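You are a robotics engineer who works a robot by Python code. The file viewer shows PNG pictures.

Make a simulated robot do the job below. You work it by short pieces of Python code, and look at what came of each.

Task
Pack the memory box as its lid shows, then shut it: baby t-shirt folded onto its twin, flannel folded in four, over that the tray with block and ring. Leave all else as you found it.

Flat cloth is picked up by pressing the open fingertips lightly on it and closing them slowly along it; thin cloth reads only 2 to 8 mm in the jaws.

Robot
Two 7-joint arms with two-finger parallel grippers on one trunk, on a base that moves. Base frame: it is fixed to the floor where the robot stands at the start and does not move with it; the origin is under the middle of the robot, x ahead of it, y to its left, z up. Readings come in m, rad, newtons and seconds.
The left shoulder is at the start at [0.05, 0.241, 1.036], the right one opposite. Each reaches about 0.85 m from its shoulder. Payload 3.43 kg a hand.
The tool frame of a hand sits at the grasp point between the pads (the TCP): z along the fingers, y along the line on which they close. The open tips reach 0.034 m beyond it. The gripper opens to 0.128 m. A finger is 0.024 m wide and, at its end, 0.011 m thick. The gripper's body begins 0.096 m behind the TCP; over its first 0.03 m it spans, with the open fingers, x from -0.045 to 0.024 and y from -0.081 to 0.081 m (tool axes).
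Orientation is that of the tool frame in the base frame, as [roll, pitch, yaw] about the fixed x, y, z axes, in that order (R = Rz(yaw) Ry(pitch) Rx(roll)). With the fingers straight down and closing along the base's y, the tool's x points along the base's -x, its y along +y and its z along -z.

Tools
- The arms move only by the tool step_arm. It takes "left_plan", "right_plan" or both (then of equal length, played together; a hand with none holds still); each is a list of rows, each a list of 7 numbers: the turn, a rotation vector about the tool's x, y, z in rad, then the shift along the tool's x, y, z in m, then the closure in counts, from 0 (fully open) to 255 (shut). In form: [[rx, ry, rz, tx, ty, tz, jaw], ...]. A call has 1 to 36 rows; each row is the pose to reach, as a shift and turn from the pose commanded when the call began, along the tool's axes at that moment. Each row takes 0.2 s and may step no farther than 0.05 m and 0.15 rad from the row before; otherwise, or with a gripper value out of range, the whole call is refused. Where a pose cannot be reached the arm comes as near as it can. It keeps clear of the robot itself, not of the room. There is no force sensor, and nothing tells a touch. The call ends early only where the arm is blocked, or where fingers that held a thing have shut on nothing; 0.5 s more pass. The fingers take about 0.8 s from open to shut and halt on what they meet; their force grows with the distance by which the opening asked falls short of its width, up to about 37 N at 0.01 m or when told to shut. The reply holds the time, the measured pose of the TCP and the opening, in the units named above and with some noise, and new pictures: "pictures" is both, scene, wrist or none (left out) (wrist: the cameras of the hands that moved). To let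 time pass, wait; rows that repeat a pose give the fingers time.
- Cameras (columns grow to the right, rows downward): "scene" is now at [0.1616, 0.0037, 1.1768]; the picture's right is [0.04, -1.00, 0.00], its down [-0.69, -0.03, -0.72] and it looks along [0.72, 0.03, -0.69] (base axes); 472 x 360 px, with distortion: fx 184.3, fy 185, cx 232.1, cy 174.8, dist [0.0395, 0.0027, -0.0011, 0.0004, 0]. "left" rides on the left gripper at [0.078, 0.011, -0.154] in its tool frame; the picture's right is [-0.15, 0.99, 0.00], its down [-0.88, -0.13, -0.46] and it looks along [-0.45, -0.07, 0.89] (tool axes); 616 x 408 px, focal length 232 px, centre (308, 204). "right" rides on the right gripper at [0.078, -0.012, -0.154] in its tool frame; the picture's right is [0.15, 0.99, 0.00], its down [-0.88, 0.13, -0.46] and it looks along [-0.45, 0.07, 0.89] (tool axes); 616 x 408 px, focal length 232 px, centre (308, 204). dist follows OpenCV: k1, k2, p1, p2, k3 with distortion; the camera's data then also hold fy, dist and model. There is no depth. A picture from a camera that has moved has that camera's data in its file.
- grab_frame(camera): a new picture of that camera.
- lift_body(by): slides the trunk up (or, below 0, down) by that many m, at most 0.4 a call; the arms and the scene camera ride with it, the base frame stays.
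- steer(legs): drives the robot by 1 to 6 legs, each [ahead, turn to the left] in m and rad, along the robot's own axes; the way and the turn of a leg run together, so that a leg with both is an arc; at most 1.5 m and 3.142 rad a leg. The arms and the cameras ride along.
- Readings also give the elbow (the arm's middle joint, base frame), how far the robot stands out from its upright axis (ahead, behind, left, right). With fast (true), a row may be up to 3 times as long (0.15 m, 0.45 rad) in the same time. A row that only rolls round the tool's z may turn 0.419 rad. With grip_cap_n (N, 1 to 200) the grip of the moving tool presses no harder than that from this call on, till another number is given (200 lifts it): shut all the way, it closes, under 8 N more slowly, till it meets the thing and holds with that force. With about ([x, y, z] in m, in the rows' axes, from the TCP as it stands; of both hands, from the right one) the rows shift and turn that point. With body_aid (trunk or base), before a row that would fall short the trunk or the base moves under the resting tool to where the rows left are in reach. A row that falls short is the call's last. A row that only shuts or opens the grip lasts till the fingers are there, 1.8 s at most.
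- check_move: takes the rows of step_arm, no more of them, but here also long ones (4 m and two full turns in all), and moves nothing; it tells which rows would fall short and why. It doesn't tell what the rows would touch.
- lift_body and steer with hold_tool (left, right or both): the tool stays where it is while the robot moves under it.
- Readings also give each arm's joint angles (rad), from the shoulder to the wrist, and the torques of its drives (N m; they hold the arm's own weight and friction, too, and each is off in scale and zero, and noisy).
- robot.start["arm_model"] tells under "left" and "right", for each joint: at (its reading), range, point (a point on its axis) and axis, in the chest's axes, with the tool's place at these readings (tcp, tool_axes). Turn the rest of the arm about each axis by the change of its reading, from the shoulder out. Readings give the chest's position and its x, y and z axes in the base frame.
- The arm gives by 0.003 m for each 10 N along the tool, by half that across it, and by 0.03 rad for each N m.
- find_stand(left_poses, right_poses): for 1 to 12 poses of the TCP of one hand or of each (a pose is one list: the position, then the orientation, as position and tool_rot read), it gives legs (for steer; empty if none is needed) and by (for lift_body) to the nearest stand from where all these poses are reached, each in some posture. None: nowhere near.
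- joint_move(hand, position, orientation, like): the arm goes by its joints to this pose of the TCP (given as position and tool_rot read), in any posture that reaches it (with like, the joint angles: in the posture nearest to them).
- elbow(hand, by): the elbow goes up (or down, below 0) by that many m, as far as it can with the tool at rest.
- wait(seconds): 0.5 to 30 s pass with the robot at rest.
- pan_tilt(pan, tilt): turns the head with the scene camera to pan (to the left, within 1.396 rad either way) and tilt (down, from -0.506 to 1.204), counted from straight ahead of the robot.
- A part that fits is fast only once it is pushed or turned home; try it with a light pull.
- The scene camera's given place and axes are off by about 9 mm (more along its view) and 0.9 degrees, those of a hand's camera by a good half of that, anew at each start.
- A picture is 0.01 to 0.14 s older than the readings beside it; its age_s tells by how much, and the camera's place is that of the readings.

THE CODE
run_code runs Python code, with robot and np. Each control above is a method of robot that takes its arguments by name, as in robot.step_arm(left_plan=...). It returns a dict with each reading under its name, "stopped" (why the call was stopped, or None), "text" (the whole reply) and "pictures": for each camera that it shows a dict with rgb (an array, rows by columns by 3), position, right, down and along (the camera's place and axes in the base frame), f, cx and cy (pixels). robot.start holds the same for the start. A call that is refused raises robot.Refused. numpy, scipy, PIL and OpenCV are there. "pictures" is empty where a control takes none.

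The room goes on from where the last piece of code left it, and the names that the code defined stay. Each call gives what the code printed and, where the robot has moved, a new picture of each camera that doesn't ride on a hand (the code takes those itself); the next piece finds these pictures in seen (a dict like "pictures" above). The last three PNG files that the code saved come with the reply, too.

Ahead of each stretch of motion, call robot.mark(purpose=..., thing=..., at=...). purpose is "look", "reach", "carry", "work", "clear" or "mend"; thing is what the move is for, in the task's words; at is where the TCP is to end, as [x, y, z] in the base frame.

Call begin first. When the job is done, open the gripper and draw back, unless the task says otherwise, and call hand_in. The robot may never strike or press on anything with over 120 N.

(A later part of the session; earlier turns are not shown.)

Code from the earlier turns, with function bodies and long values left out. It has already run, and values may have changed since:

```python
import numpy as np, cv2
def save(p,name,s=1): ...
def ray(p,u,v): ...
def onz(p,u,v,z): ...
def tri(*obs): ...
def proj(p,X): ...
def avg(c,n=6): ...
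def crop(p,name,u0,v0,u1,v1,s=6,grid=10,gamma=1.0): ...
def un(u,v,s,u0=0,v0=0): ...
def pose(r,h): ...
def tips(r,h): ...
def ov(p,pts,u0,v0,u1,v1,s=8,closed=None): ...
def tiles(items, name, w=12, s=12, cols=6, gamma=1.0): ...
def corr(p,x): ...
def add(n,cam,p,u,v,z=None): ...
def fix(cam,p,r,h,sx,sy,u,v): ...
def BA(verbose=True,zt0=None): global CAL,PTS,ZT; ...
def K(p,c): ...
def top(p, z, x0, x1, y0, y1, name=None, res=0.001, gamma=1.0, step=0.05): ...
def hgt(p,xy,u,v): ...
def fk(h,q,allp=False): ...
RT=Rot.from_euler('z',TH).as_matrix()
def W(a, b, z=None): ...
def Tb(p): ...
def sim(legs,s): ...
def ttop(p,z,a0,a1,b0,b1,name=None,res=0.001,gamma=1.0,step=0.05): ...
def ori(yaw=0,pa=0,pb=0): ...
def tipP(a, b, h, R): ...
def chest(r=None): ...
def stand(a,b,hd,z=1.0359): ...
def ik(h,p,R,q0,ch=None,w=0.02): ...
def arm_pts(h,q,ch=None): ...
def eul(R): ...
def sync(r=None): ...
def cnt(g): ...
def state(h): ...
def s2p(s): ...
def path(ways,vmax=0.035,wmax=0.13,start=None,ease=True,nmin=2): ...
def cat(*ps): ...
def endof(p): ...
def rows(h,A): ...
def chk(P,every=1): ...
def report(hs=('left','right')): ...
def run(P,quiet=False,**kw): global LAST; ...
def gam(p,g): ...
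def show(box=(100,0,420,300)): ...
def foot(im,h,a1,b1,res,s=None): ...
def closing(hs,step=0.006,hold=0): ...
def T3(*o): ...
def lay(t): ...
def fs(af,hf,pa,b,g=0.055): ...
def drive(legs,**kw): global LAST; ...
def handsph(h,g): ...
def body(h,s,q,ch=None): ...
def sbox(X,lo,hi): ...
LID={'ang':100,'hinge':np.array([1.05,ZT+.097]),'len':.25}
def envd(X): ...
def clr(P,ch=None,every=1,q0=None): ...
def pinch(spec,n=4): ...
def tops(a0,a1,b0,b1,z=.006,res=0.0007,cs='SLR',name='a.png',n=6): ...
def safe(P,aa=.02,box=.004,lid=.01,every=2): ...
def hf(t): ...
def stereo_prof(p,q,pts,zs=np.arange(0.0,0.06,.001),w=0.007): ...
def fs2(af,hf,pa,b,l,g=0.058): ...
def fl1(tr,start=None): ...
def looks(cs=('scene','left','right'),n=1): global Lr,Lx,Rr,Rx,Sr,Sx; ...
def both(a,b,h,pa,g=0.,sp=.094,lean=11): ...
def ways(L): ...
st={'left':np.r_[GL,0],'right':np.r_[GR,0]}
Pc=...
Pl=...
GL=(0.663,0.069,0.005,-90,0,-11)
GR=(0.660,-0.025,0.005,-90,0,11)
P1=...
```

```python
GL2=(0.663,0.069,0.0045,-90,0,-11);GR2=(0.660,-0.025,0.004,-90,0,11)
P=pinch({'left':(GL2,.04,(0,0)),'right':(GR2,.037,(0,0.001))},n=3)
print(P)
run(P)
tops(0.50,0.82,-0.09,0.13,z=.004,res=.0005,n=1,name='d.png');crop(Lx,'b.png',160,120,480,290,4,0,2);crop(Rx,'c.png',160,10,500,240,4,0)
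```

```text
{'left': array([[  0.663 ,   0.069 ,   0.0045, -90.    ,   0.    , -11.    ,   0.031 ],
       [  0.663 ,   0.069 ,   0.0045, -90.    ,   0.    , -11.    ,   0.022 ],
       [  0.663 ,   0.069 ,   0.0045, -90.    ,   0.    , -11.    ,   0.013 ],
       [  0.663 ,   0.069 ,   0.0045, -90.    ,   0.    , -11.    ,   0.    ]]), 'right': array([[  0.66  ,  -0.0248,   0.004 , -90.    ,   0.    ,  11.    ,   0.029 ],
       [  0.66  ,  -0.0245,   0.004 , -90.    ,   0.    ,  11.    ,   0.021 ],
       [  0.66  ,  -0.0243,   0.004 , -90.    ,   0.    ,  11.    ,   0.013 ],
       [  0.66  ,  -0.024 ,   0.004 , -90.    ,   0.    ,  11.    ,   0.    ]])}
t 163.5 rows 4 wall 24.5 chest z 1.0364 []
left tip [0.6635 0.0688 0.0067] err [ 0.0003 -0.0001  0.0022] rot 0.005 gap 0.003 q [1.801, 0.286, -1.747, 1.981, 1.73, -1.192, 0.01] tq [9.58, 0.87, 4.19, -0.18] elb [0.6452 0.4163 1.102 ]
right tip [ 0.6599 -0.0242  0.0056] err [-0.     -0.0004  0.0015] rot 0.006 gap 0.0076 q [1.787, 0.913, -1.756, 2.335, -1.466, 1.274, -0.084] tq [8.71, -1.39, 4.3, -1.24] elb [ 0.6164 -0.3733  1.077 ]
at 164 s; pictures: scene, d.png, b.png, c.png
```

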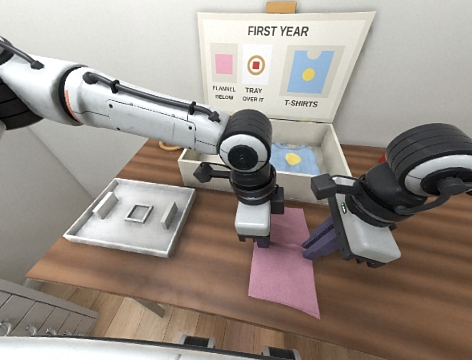

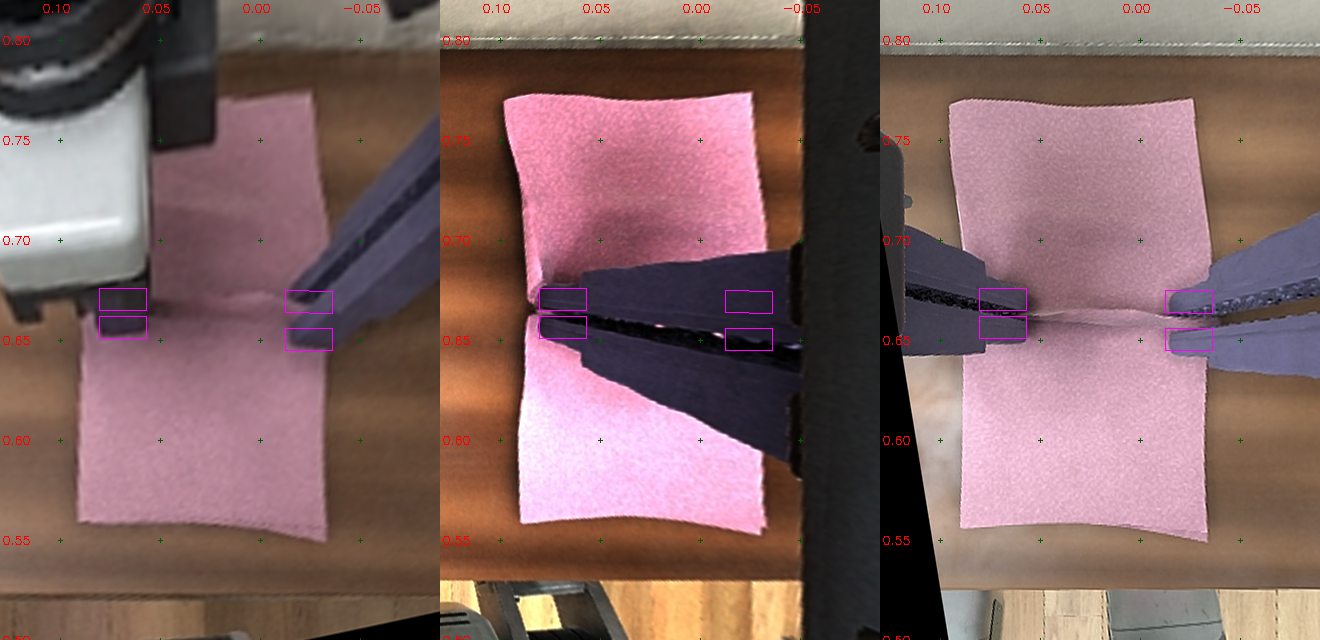

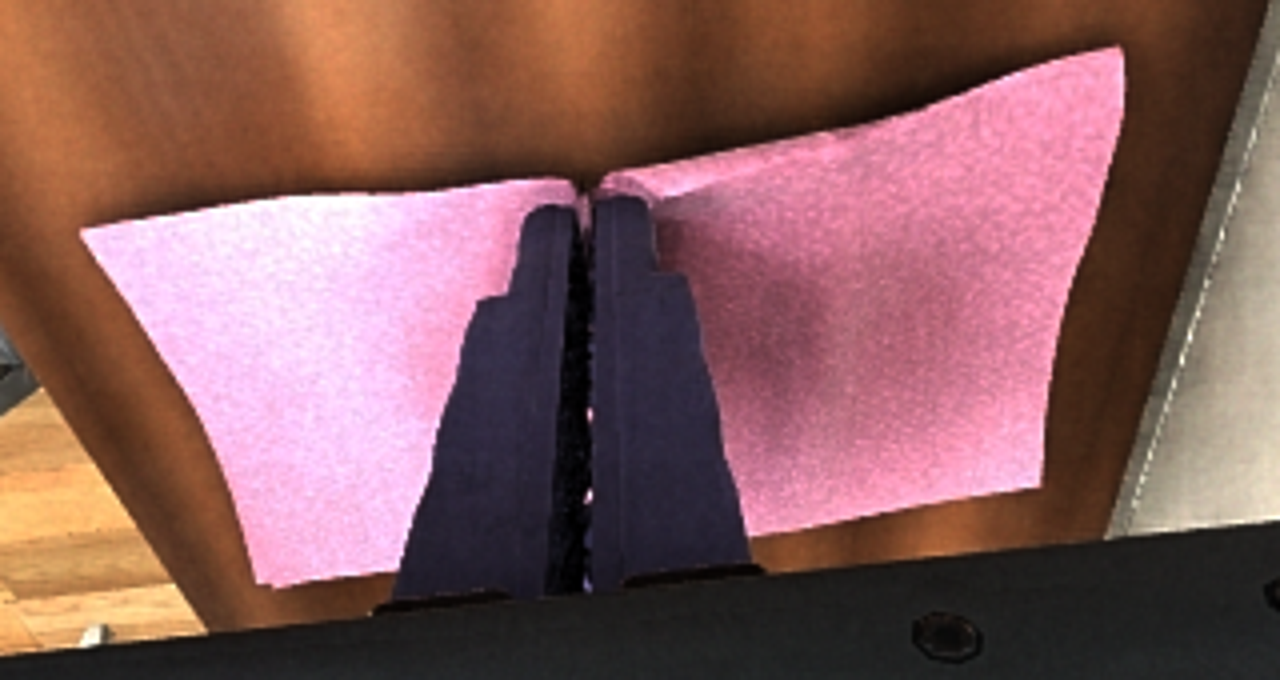

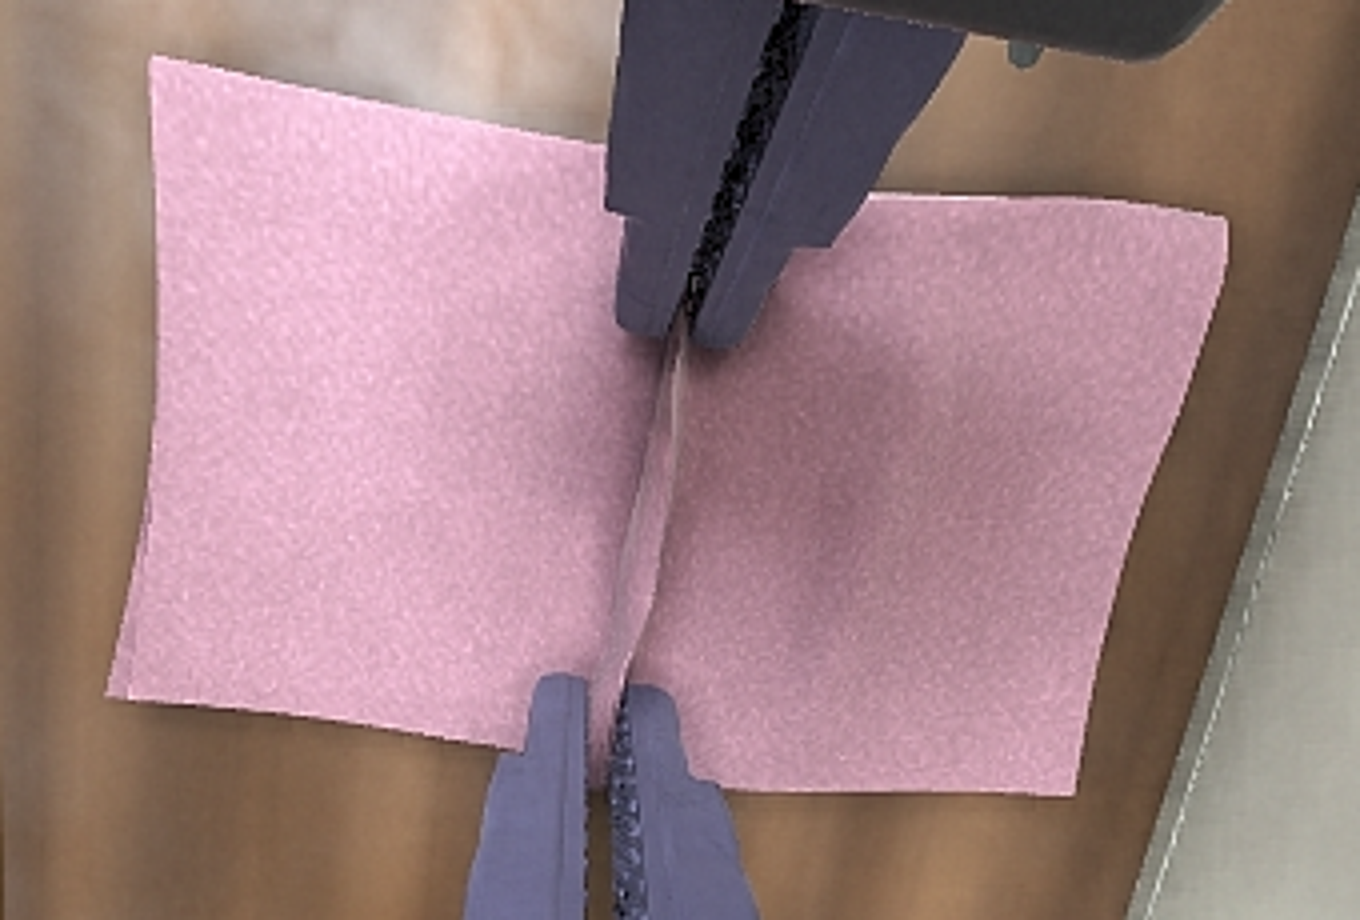

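```python
P=path(ways([both(.6615,.0225,.04,0),both(.665,.028,.11,2,lean=11.5),both(.68,.05,.185,7,lean=12)]),vmax=.025)
if safe(P,aa=.015):
    robot.mark(purpose='work',thing='flannel',at=[float(x) for x in s2p(P['left'][-1])[0]])
    run(P)
show()
```

```text
min arm-arm 0.020@0 box 0.075@0 lid 0.310@0 wall 0.355@0 ikerr 0.0002@9
every row is in reach
t 166.0 rows 10 wall 19.8 chest z 1.0364 []
left tip [0.6796 0.0971 0.1855] err [-0.0004 -0.      0.0005] rot 0.007 gap 0.003 q [2.093, 0.401, -1.482, 1.904, 2.019, -1.457, -0.103] tq [10.52, 0.99, 5.37, -3.16] elb [0.5997 0.4466 1.184 ]
right tip [0.6801 0.0029 0.1849] err [ 0.     -0.0001 -0.0001] rot 0.006 gap 0.0074 q [2.138, 0.784, -1.499, 2.131, -1.08, 1.522, -0.084] tq [9.23, -1.79, 4.82, -3.87] elb [ 0.6093 -0.3449  1.163 ]
at 166 s; pictures: scene, a.png, b.png, c.png
```

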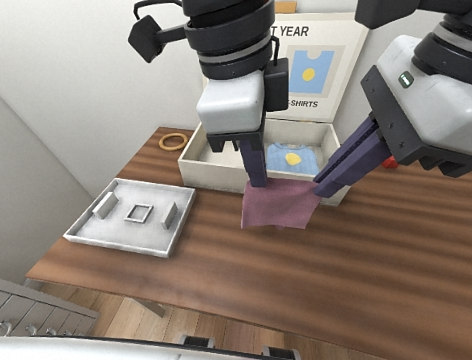

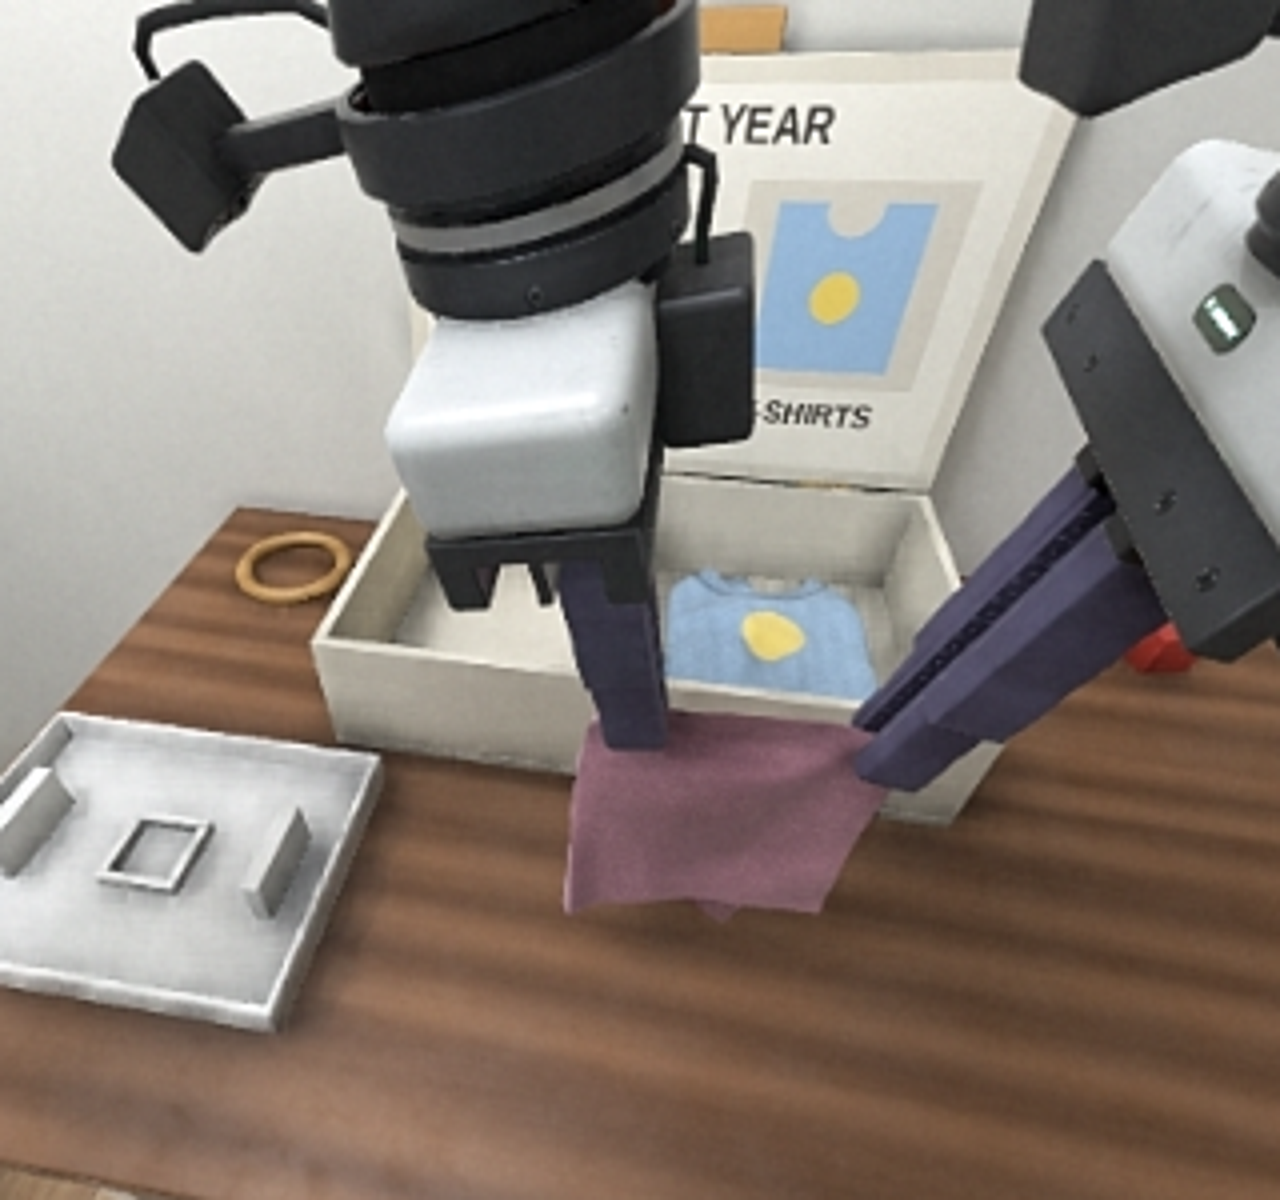

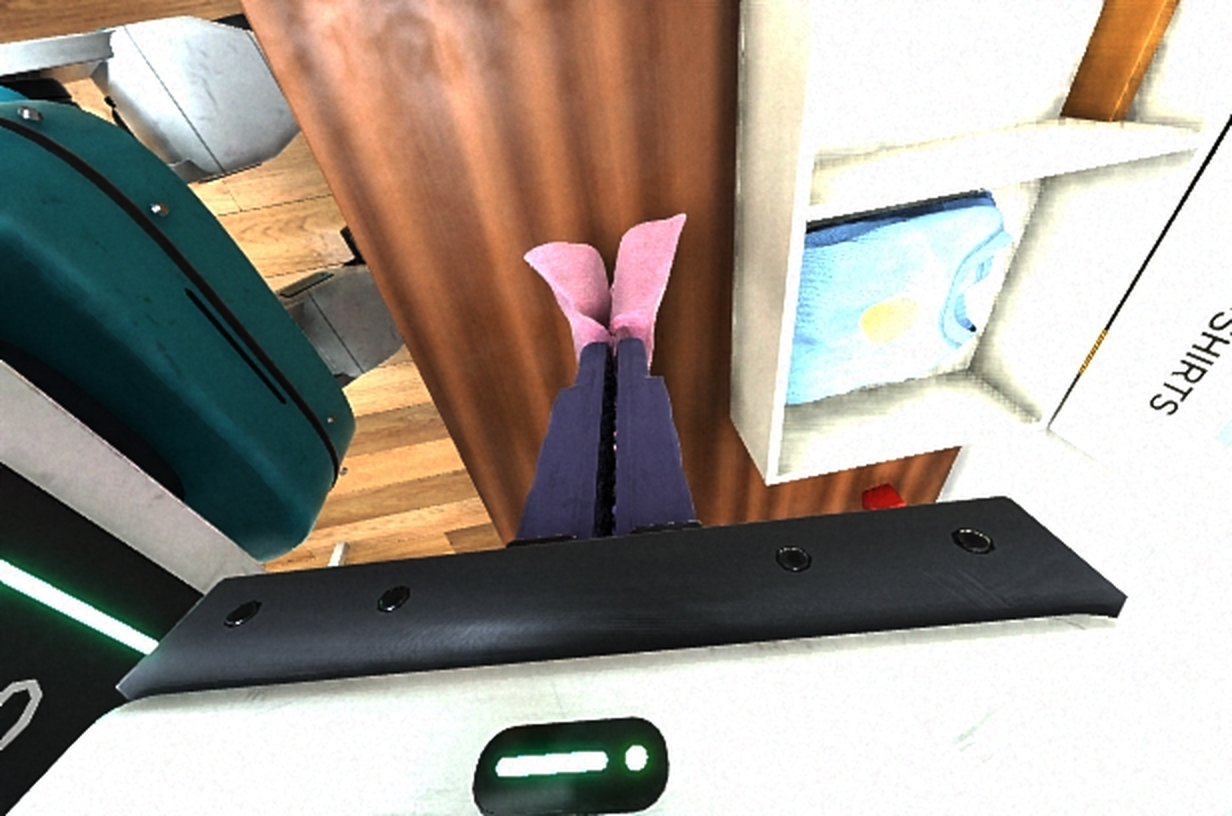

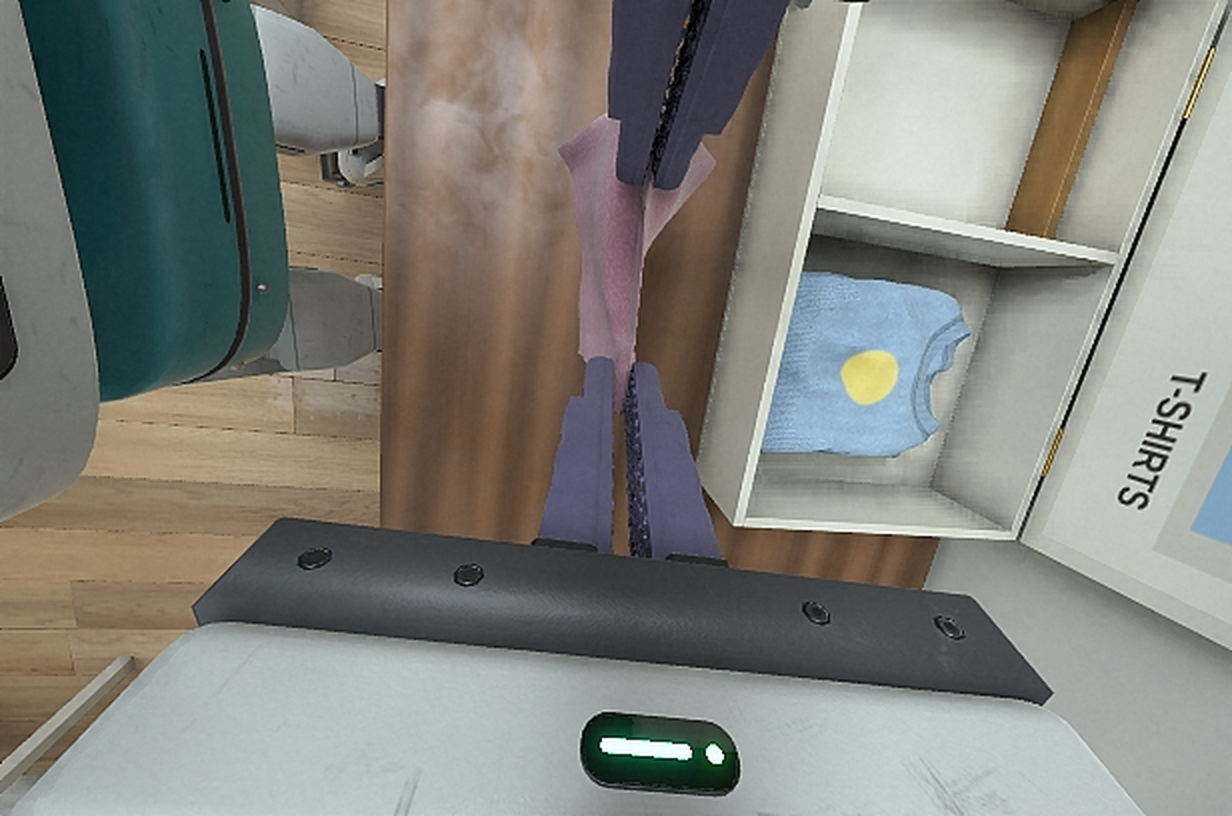

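```python
Sr8,Lr8,Rr8=Sr,Lr,Rr
crop(Sx,'a.png',225,165,335,245,10,10,0.8);crop(Lx,'b.png',240,90,380,200,8,10,2);crop(Rx,'c.png',255,40,385,220,6,10,1)
print(T3((Lx,262.5,128.5),(Rx,279.5,75),(Sx,241.5,227.5)))
print(T3((Lx,342.5,107),(Rx,358,81.5)))
for n,(u,v) in dict(nr=(304,227.5),fr=(281,229.5)).items():
    for h in(.07,.08,.09): print(n,h,Tb(onz(Sx,u,v,ZT+h)))
# ledge
print('ledge',T3((Lx,532,57.5),(Rx,503.5,115)),T3((Lx,556,60),(Rx,523,117.5)))
```

```text
(array([0.6449, 0.1161, 0.0873]), array([0.0011, 0.0021, 0.0014]))
(array([0.7377, 0.124 , 0.0891]), array([0.0007, 0.0007]))
nr 0.07 [ 0.6777 -0.0034  0.8484]
nr 0.08 [ 0.6715 -0.0002  0.8584]
nr 0.09 [0.6653 0.003  0.8684]
fr 0.07 [0.665  0.0411 0.8484]
fr 0.08 [0.6592 0.0429 0.8584]
fr 0.09 [0.6534 0.0448 0.8684]
ledge (array([0.9934, 0.1292, 0.0519]), array([0.0005, 0.0005])) (array([1.0084, 0.1262, 0.0703]), array([0.0003, 0.0003]))
at 166 s; pictures: a.png, b.png, c.png
```

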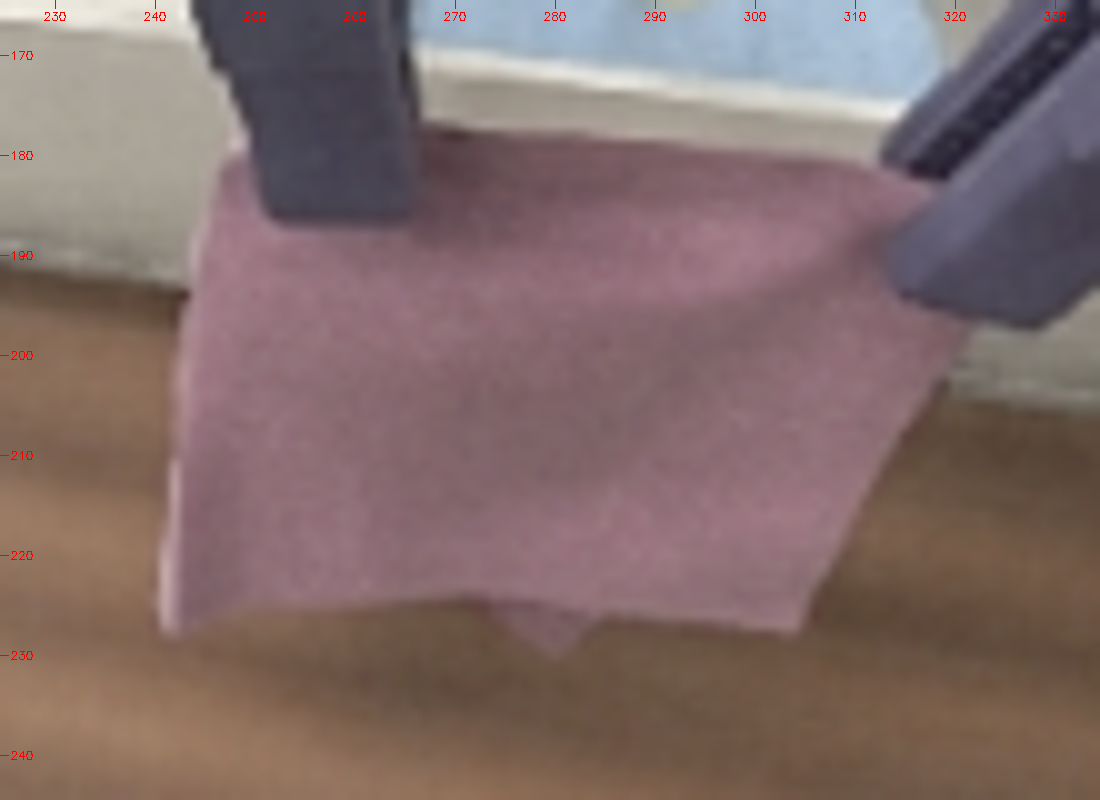

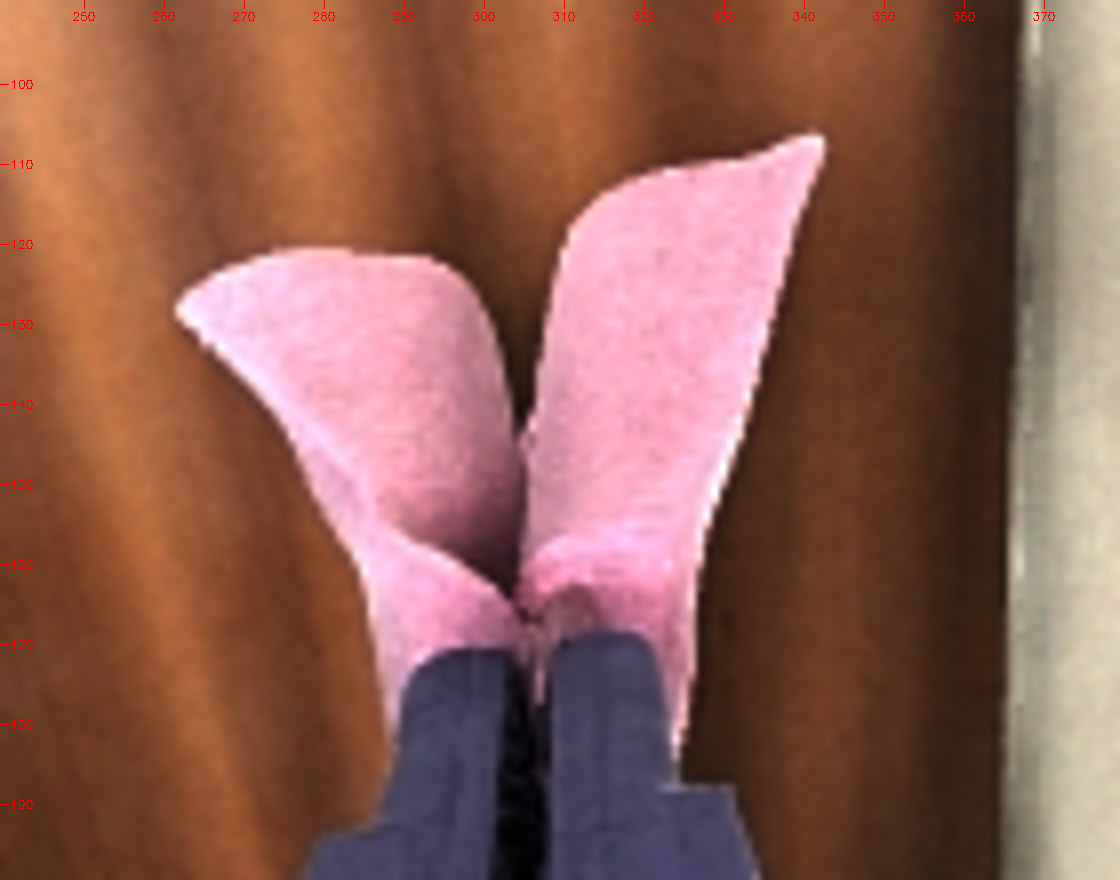

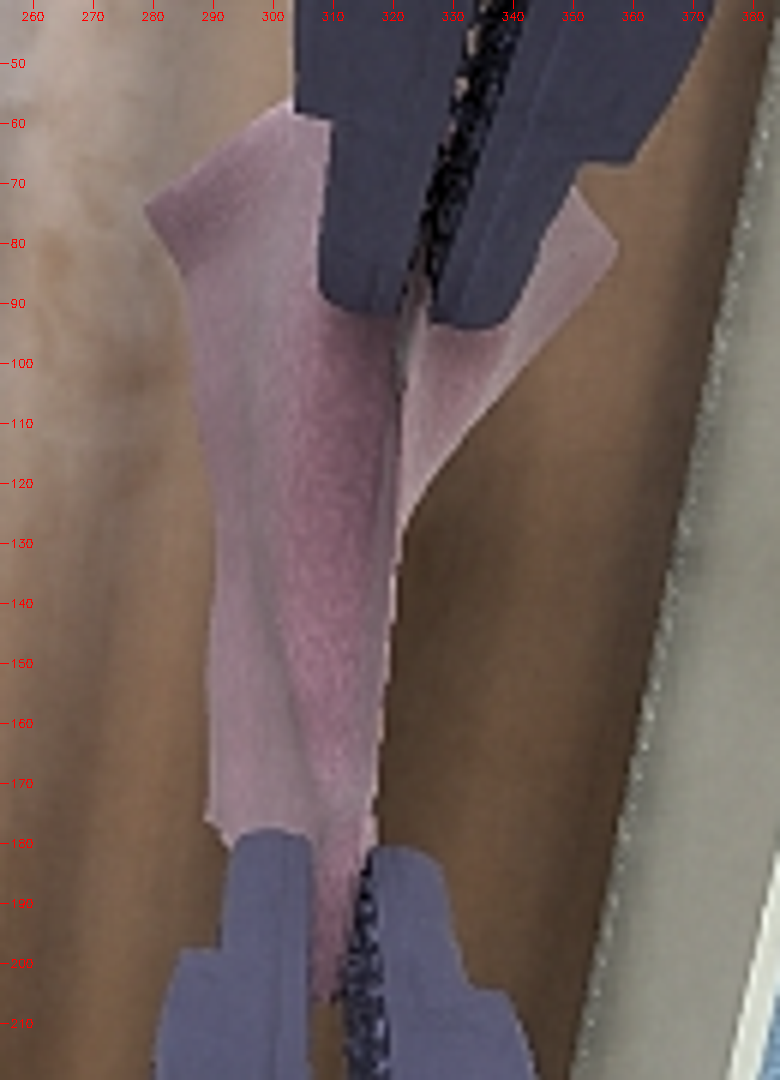

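```python
for h in(.03,.04,.05,.06,.07,.08):
    X=onz(Sx,281,229.8,ZT+h);print(h,Tb(X),proj(Lx,X[None]),proj(Rx,X[None]))
looks(n=4)
crop(Sx,'a.png',225,165,335,245,10,10,0.8);crop(Lx,'b.png',280,120,330,185,16,10,2.5);crop(Rx,'c.png',275,110,345,230,10,10,1)
print(Tb(Sx['position']),Tb(Lx['position']),Tb(Rx['position']))
```

```text
0.03 [0.6875 0.0337 0.8084] [[302.6681 162.0304]] [[301.629  149.8137]]
0.04 [0.6817 0.0356 0.8184] [[299.5936 164.7882]] [[298.7906 148.2794]]
0.05 [0.676  0.0374 0.8284] [[296.3547 167.6934]] [[295.7608 146.6417]]
0.06 [0.6702 0.0392 0.8384] [[292.9379 170.7582]] [[292.5197 144.8897]]
0.07 [0.6644 0.0411 0.8484] [[289.3281 173.9961]] [[289.0444 143.0111]]
0.08 [0.6586 0.0429 0.8584] [[285.5085 177.4222]] [[285.3084 140.9916]]
[0.4706 0.1028 1.1831] [0.6708 0.2081 1.1293] [0.6389 0.0422 1.1645]
at 167 s; pictures: a.png, b.png, c.png
```

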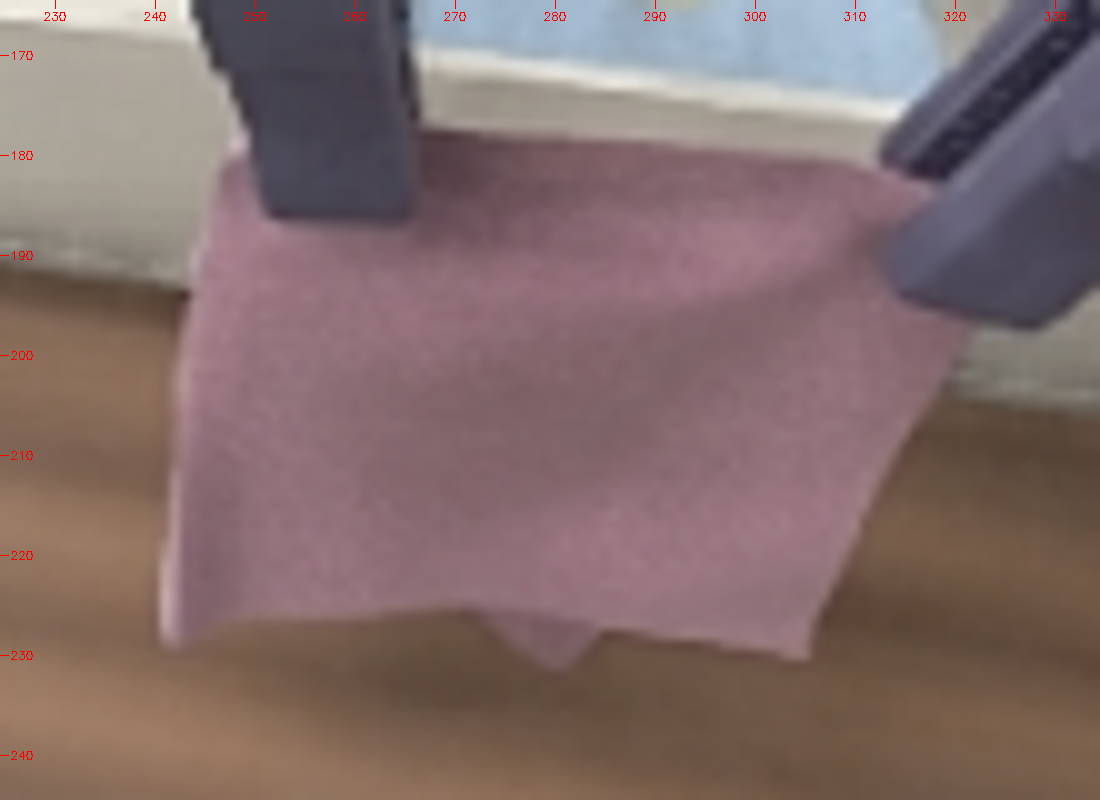

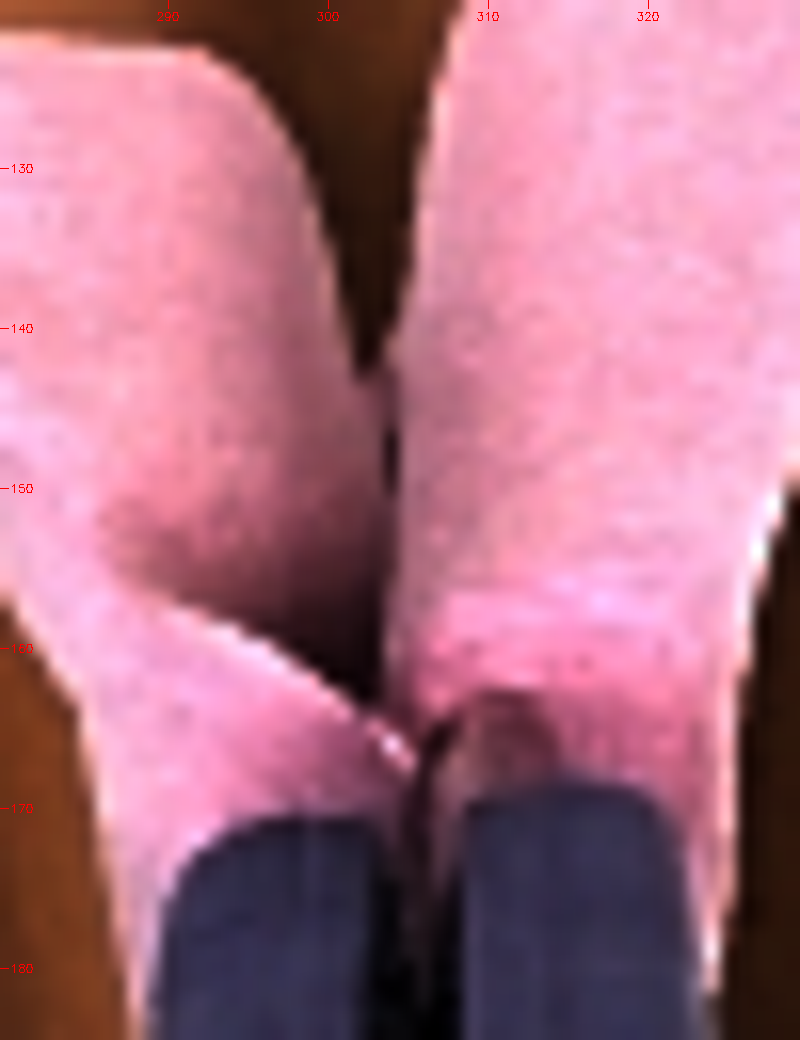

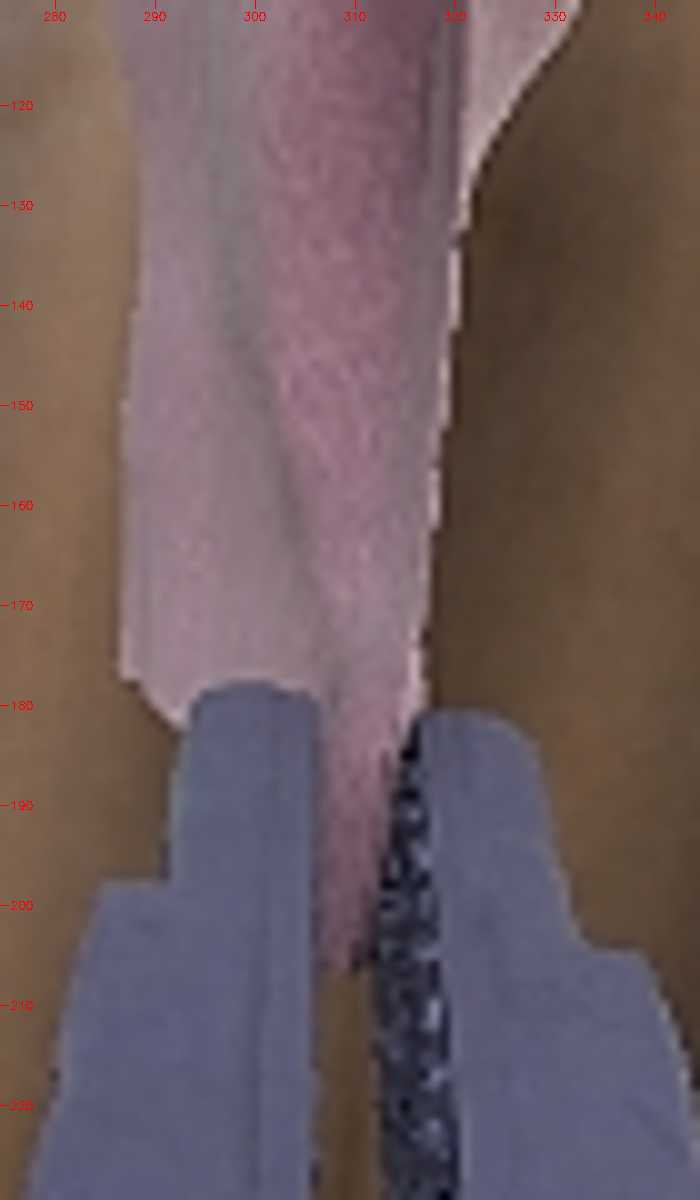

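```python
Sr9=Sr
P=path(ways([both(.71,.085,.24,15,lean=12),both(.77,.13,.27,25,lean=12.5)]),vmax=.03)
if safe(P,aa=.015):
    robot.mark(purpose='carry',thing='flannel',at=[float(x) for x in s2p(both(.88,.208,.017,20)['left'])[0]])
    run(P)
looks(n=2)
crop(Sx,'a.png',180,70,310,190,8,10,0.8);crop(Lx,'b.png',220,60,400,220,6,10,2);crop(Rx,'c.png',200,20,400,230,5,10,1)
```

```text
min arm-arm 0.026@2 box 0.146@0 lid 0.293@6 wall 0.314@6 ikerr 0.0002@0
every row is in reach
t 168.7 rows 7 wall 18.1 chest z 1.0364 []
left tip [0.7698 0.1773 0.2705] err [-0.0003  0.0002  0.0005] rot 0.007 gap 0.003 q [2.175, 0.606, -1.44, 1.843, 1.847, -1.518, -0.326] tq [9.48, 0.06, 4.92, -3.75] elb [0.5597 0.5006 1.19  ]
right tip [0.77   0.0831 0.27  ] err [0.0001 0.0001 0.0001] rot 0.004 gap 0.0071 q [2.251, 0.48, -1.504, 1.82, -1.297, 1.513, -0.089] tq [11.11, 0.29, 5.04, -4.47] elb [ 0.6258 -0.2647  1.216 ]
at 169 s; pictures: scene, a.png, b.png, c.png
```

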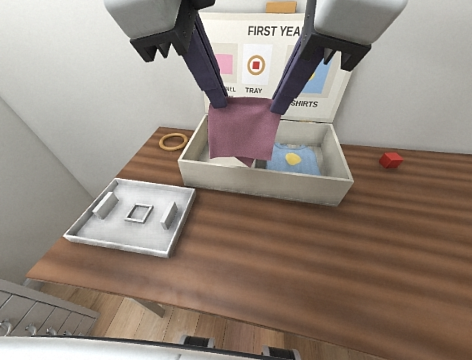

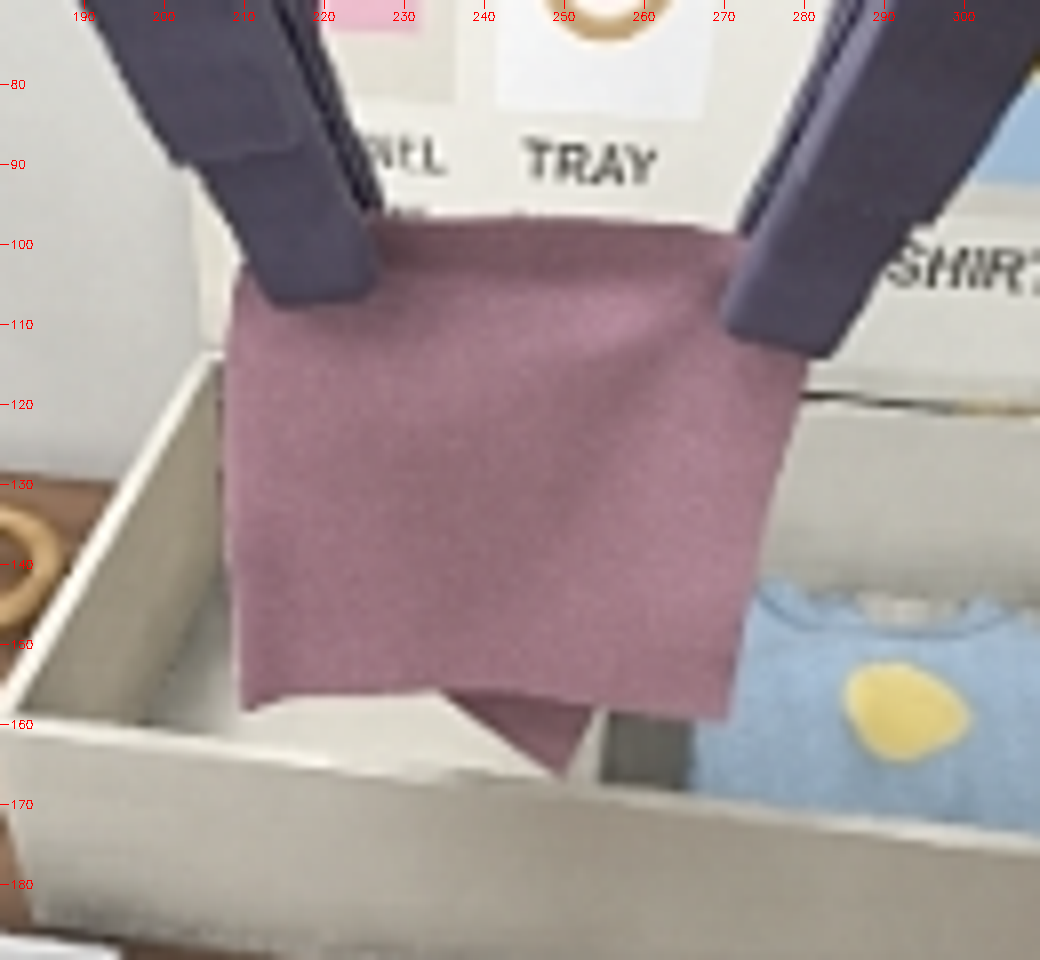

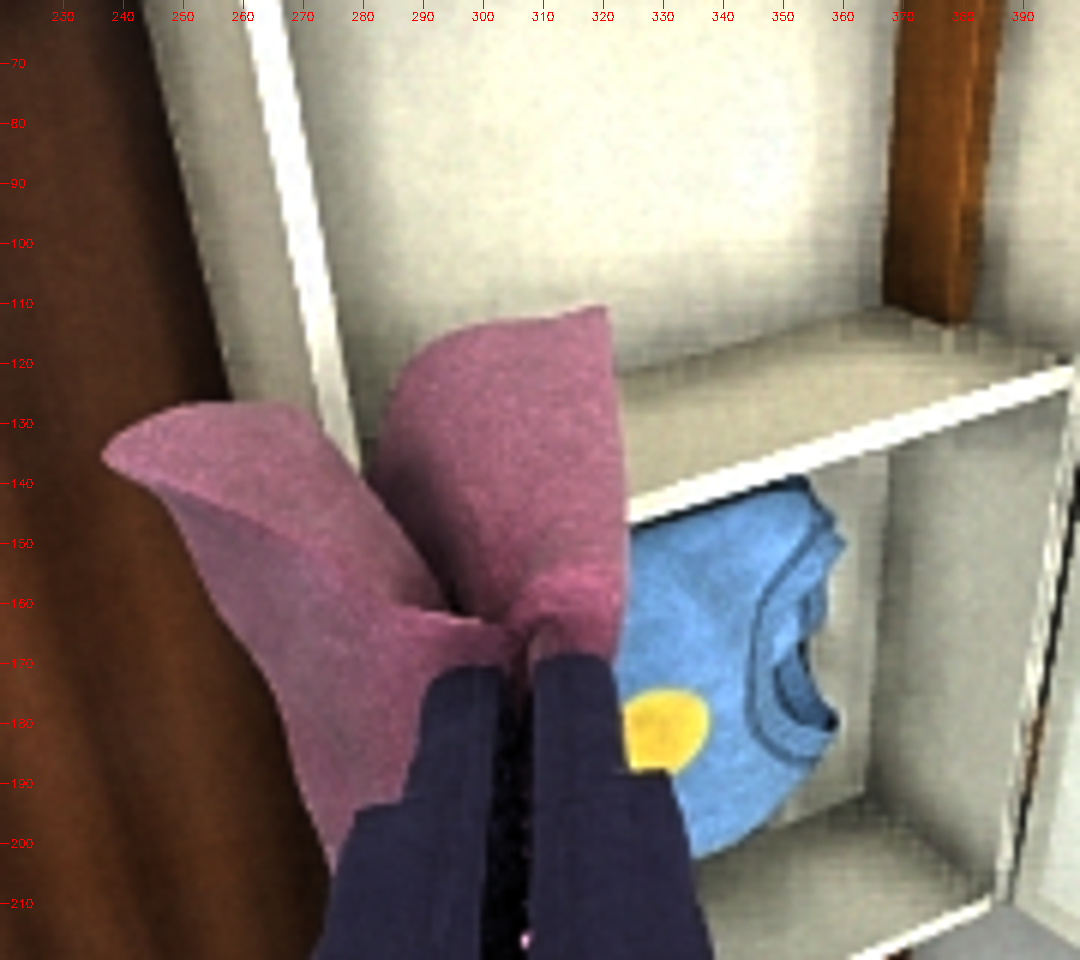

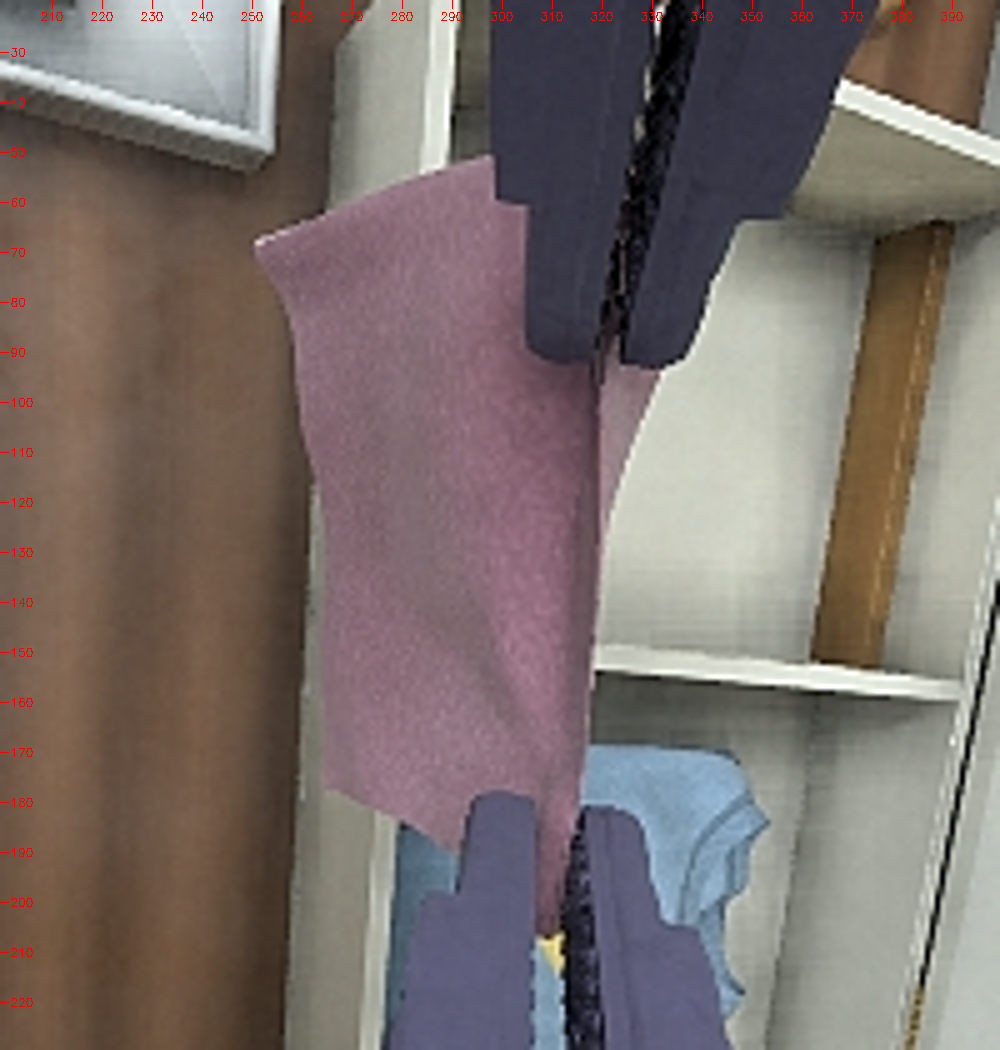

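```python
def TR(s): return RT.T@ori(*s[3:6])
def pt(s,x,z): return np.array(s[:3])+TR(s)@np.array([x,0,z])
sl,sr=state('left'),state('right')
print(TR(sl)[:,0])
cL=pt(sl,-.012,-.007);cR=pt(sr,.012,-.007);d0=np.linalg.norm(cL-cR);print(cL,cR,d0)
def tilt(L,phi,pa,pbL,pbR,d=None,depth=.007,g=0.):
    d=d or d0
    l=np.r_[L,-90,pa,pbL,0.];r=np.r_[0,0,0,-90,pa,pbR,g]
    c=pt(l,-.012,-.007)+d*np.array([0,-np.cos(np.radians(phi)),-np.sin(np.radians(phi))])
    r[:3]=c-pt(r,.012,-depth)
    return {'left':tuple(l),'right':tuple(r)}
Ls=[tilt((.77-.035*k,.177-.007*k,.27+.015*k),58*k,25-17*k,-12.5+40*k,12.5+50*k,d0-.002*k) for k in(.25,.5,.75,1)]
for x in Ls: print(np.array(x['left']),np.array(x['right']))
P=path(ways(Ls),vmax=.025,wmax=.12);print(len(P['left']),safe(P,aa=.015))
```

```text
[ 0.0467  0.9767 -0.2096]
[0.7665 0.1667 0.2787] [0.7665 0.0933 0.2787] 0.07349453363688783
[  0.7612   0.1752   0.2737 -90.      20.75    -2.5      0.    ] [  0.762    0.0849   0.2517 -90.      20.75    25.       0.    ]
[  0.7525   0.1735   0.2775 -90.      16.5      7.5      0.    ] [  0.7537   0.092    0.235  -90.      16.5     37.5      0.    ]
[  0.7438   0.1717   0.2812 -90.      12.25    17.5      0.    ] [  0.745    0.1036   0.2212 -90.      12.25    50.       0.    ]
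[  0.735   0.17    0.285 -90.      8.     27.5     0.   ] [  0.7361   0.1189   0.2112 -90.       8.      62.5      0.    ]
min arm-arm 0.028@0 box 0.121@9 lid 0.271@9 wall 0.298@9 ikerr 0.0001@4
every row is in reach
10 True
at 170 s; pictures: scene
```

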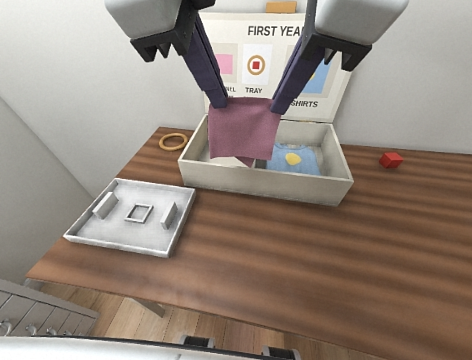

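```python
robot.mark(purpose='mend',thing='flannel',at=[float(x) for x in s2p(P['right'][-1])[0]])
run(P)
looks(n=2)
crop(Sx,'a.png',160,70,300,210,7,10,0.8);crop(Lx,'b.png',180,60,420,260,5,10,2);crop(Rx,'c.png',180,20,440,250,5,10,1)
```

```text
t 172.1 rows 10 wall 17.2 chest z 1.0366 []
left tip [0.7349 0.1699 0.2855] err [-0.0002 -0.0001  0.0005] rot 0.006 gap 0.003 q [2.513, -0.052, -1.913, 1.281, 2.197, -1.922, -0.56] tq [8.99, 5.27, 3.26, -4.47] elb [0.5447 0.3039 1.282 ]
right tip [0.7359 0.1189 0.2115] err [-0.0002 -0.      0.0003] rot 0.004 gap 0.0074 q [1.621, 1.012, -1.356, 2.171, -1.147, 0.688, -0.408] tq [10.51, -1.24, 5.99, -2.26] elb [ 0.5974 -0.3934  1.05  ]
at 172 s; pictures: scene, a.png, b.png, c.png
```

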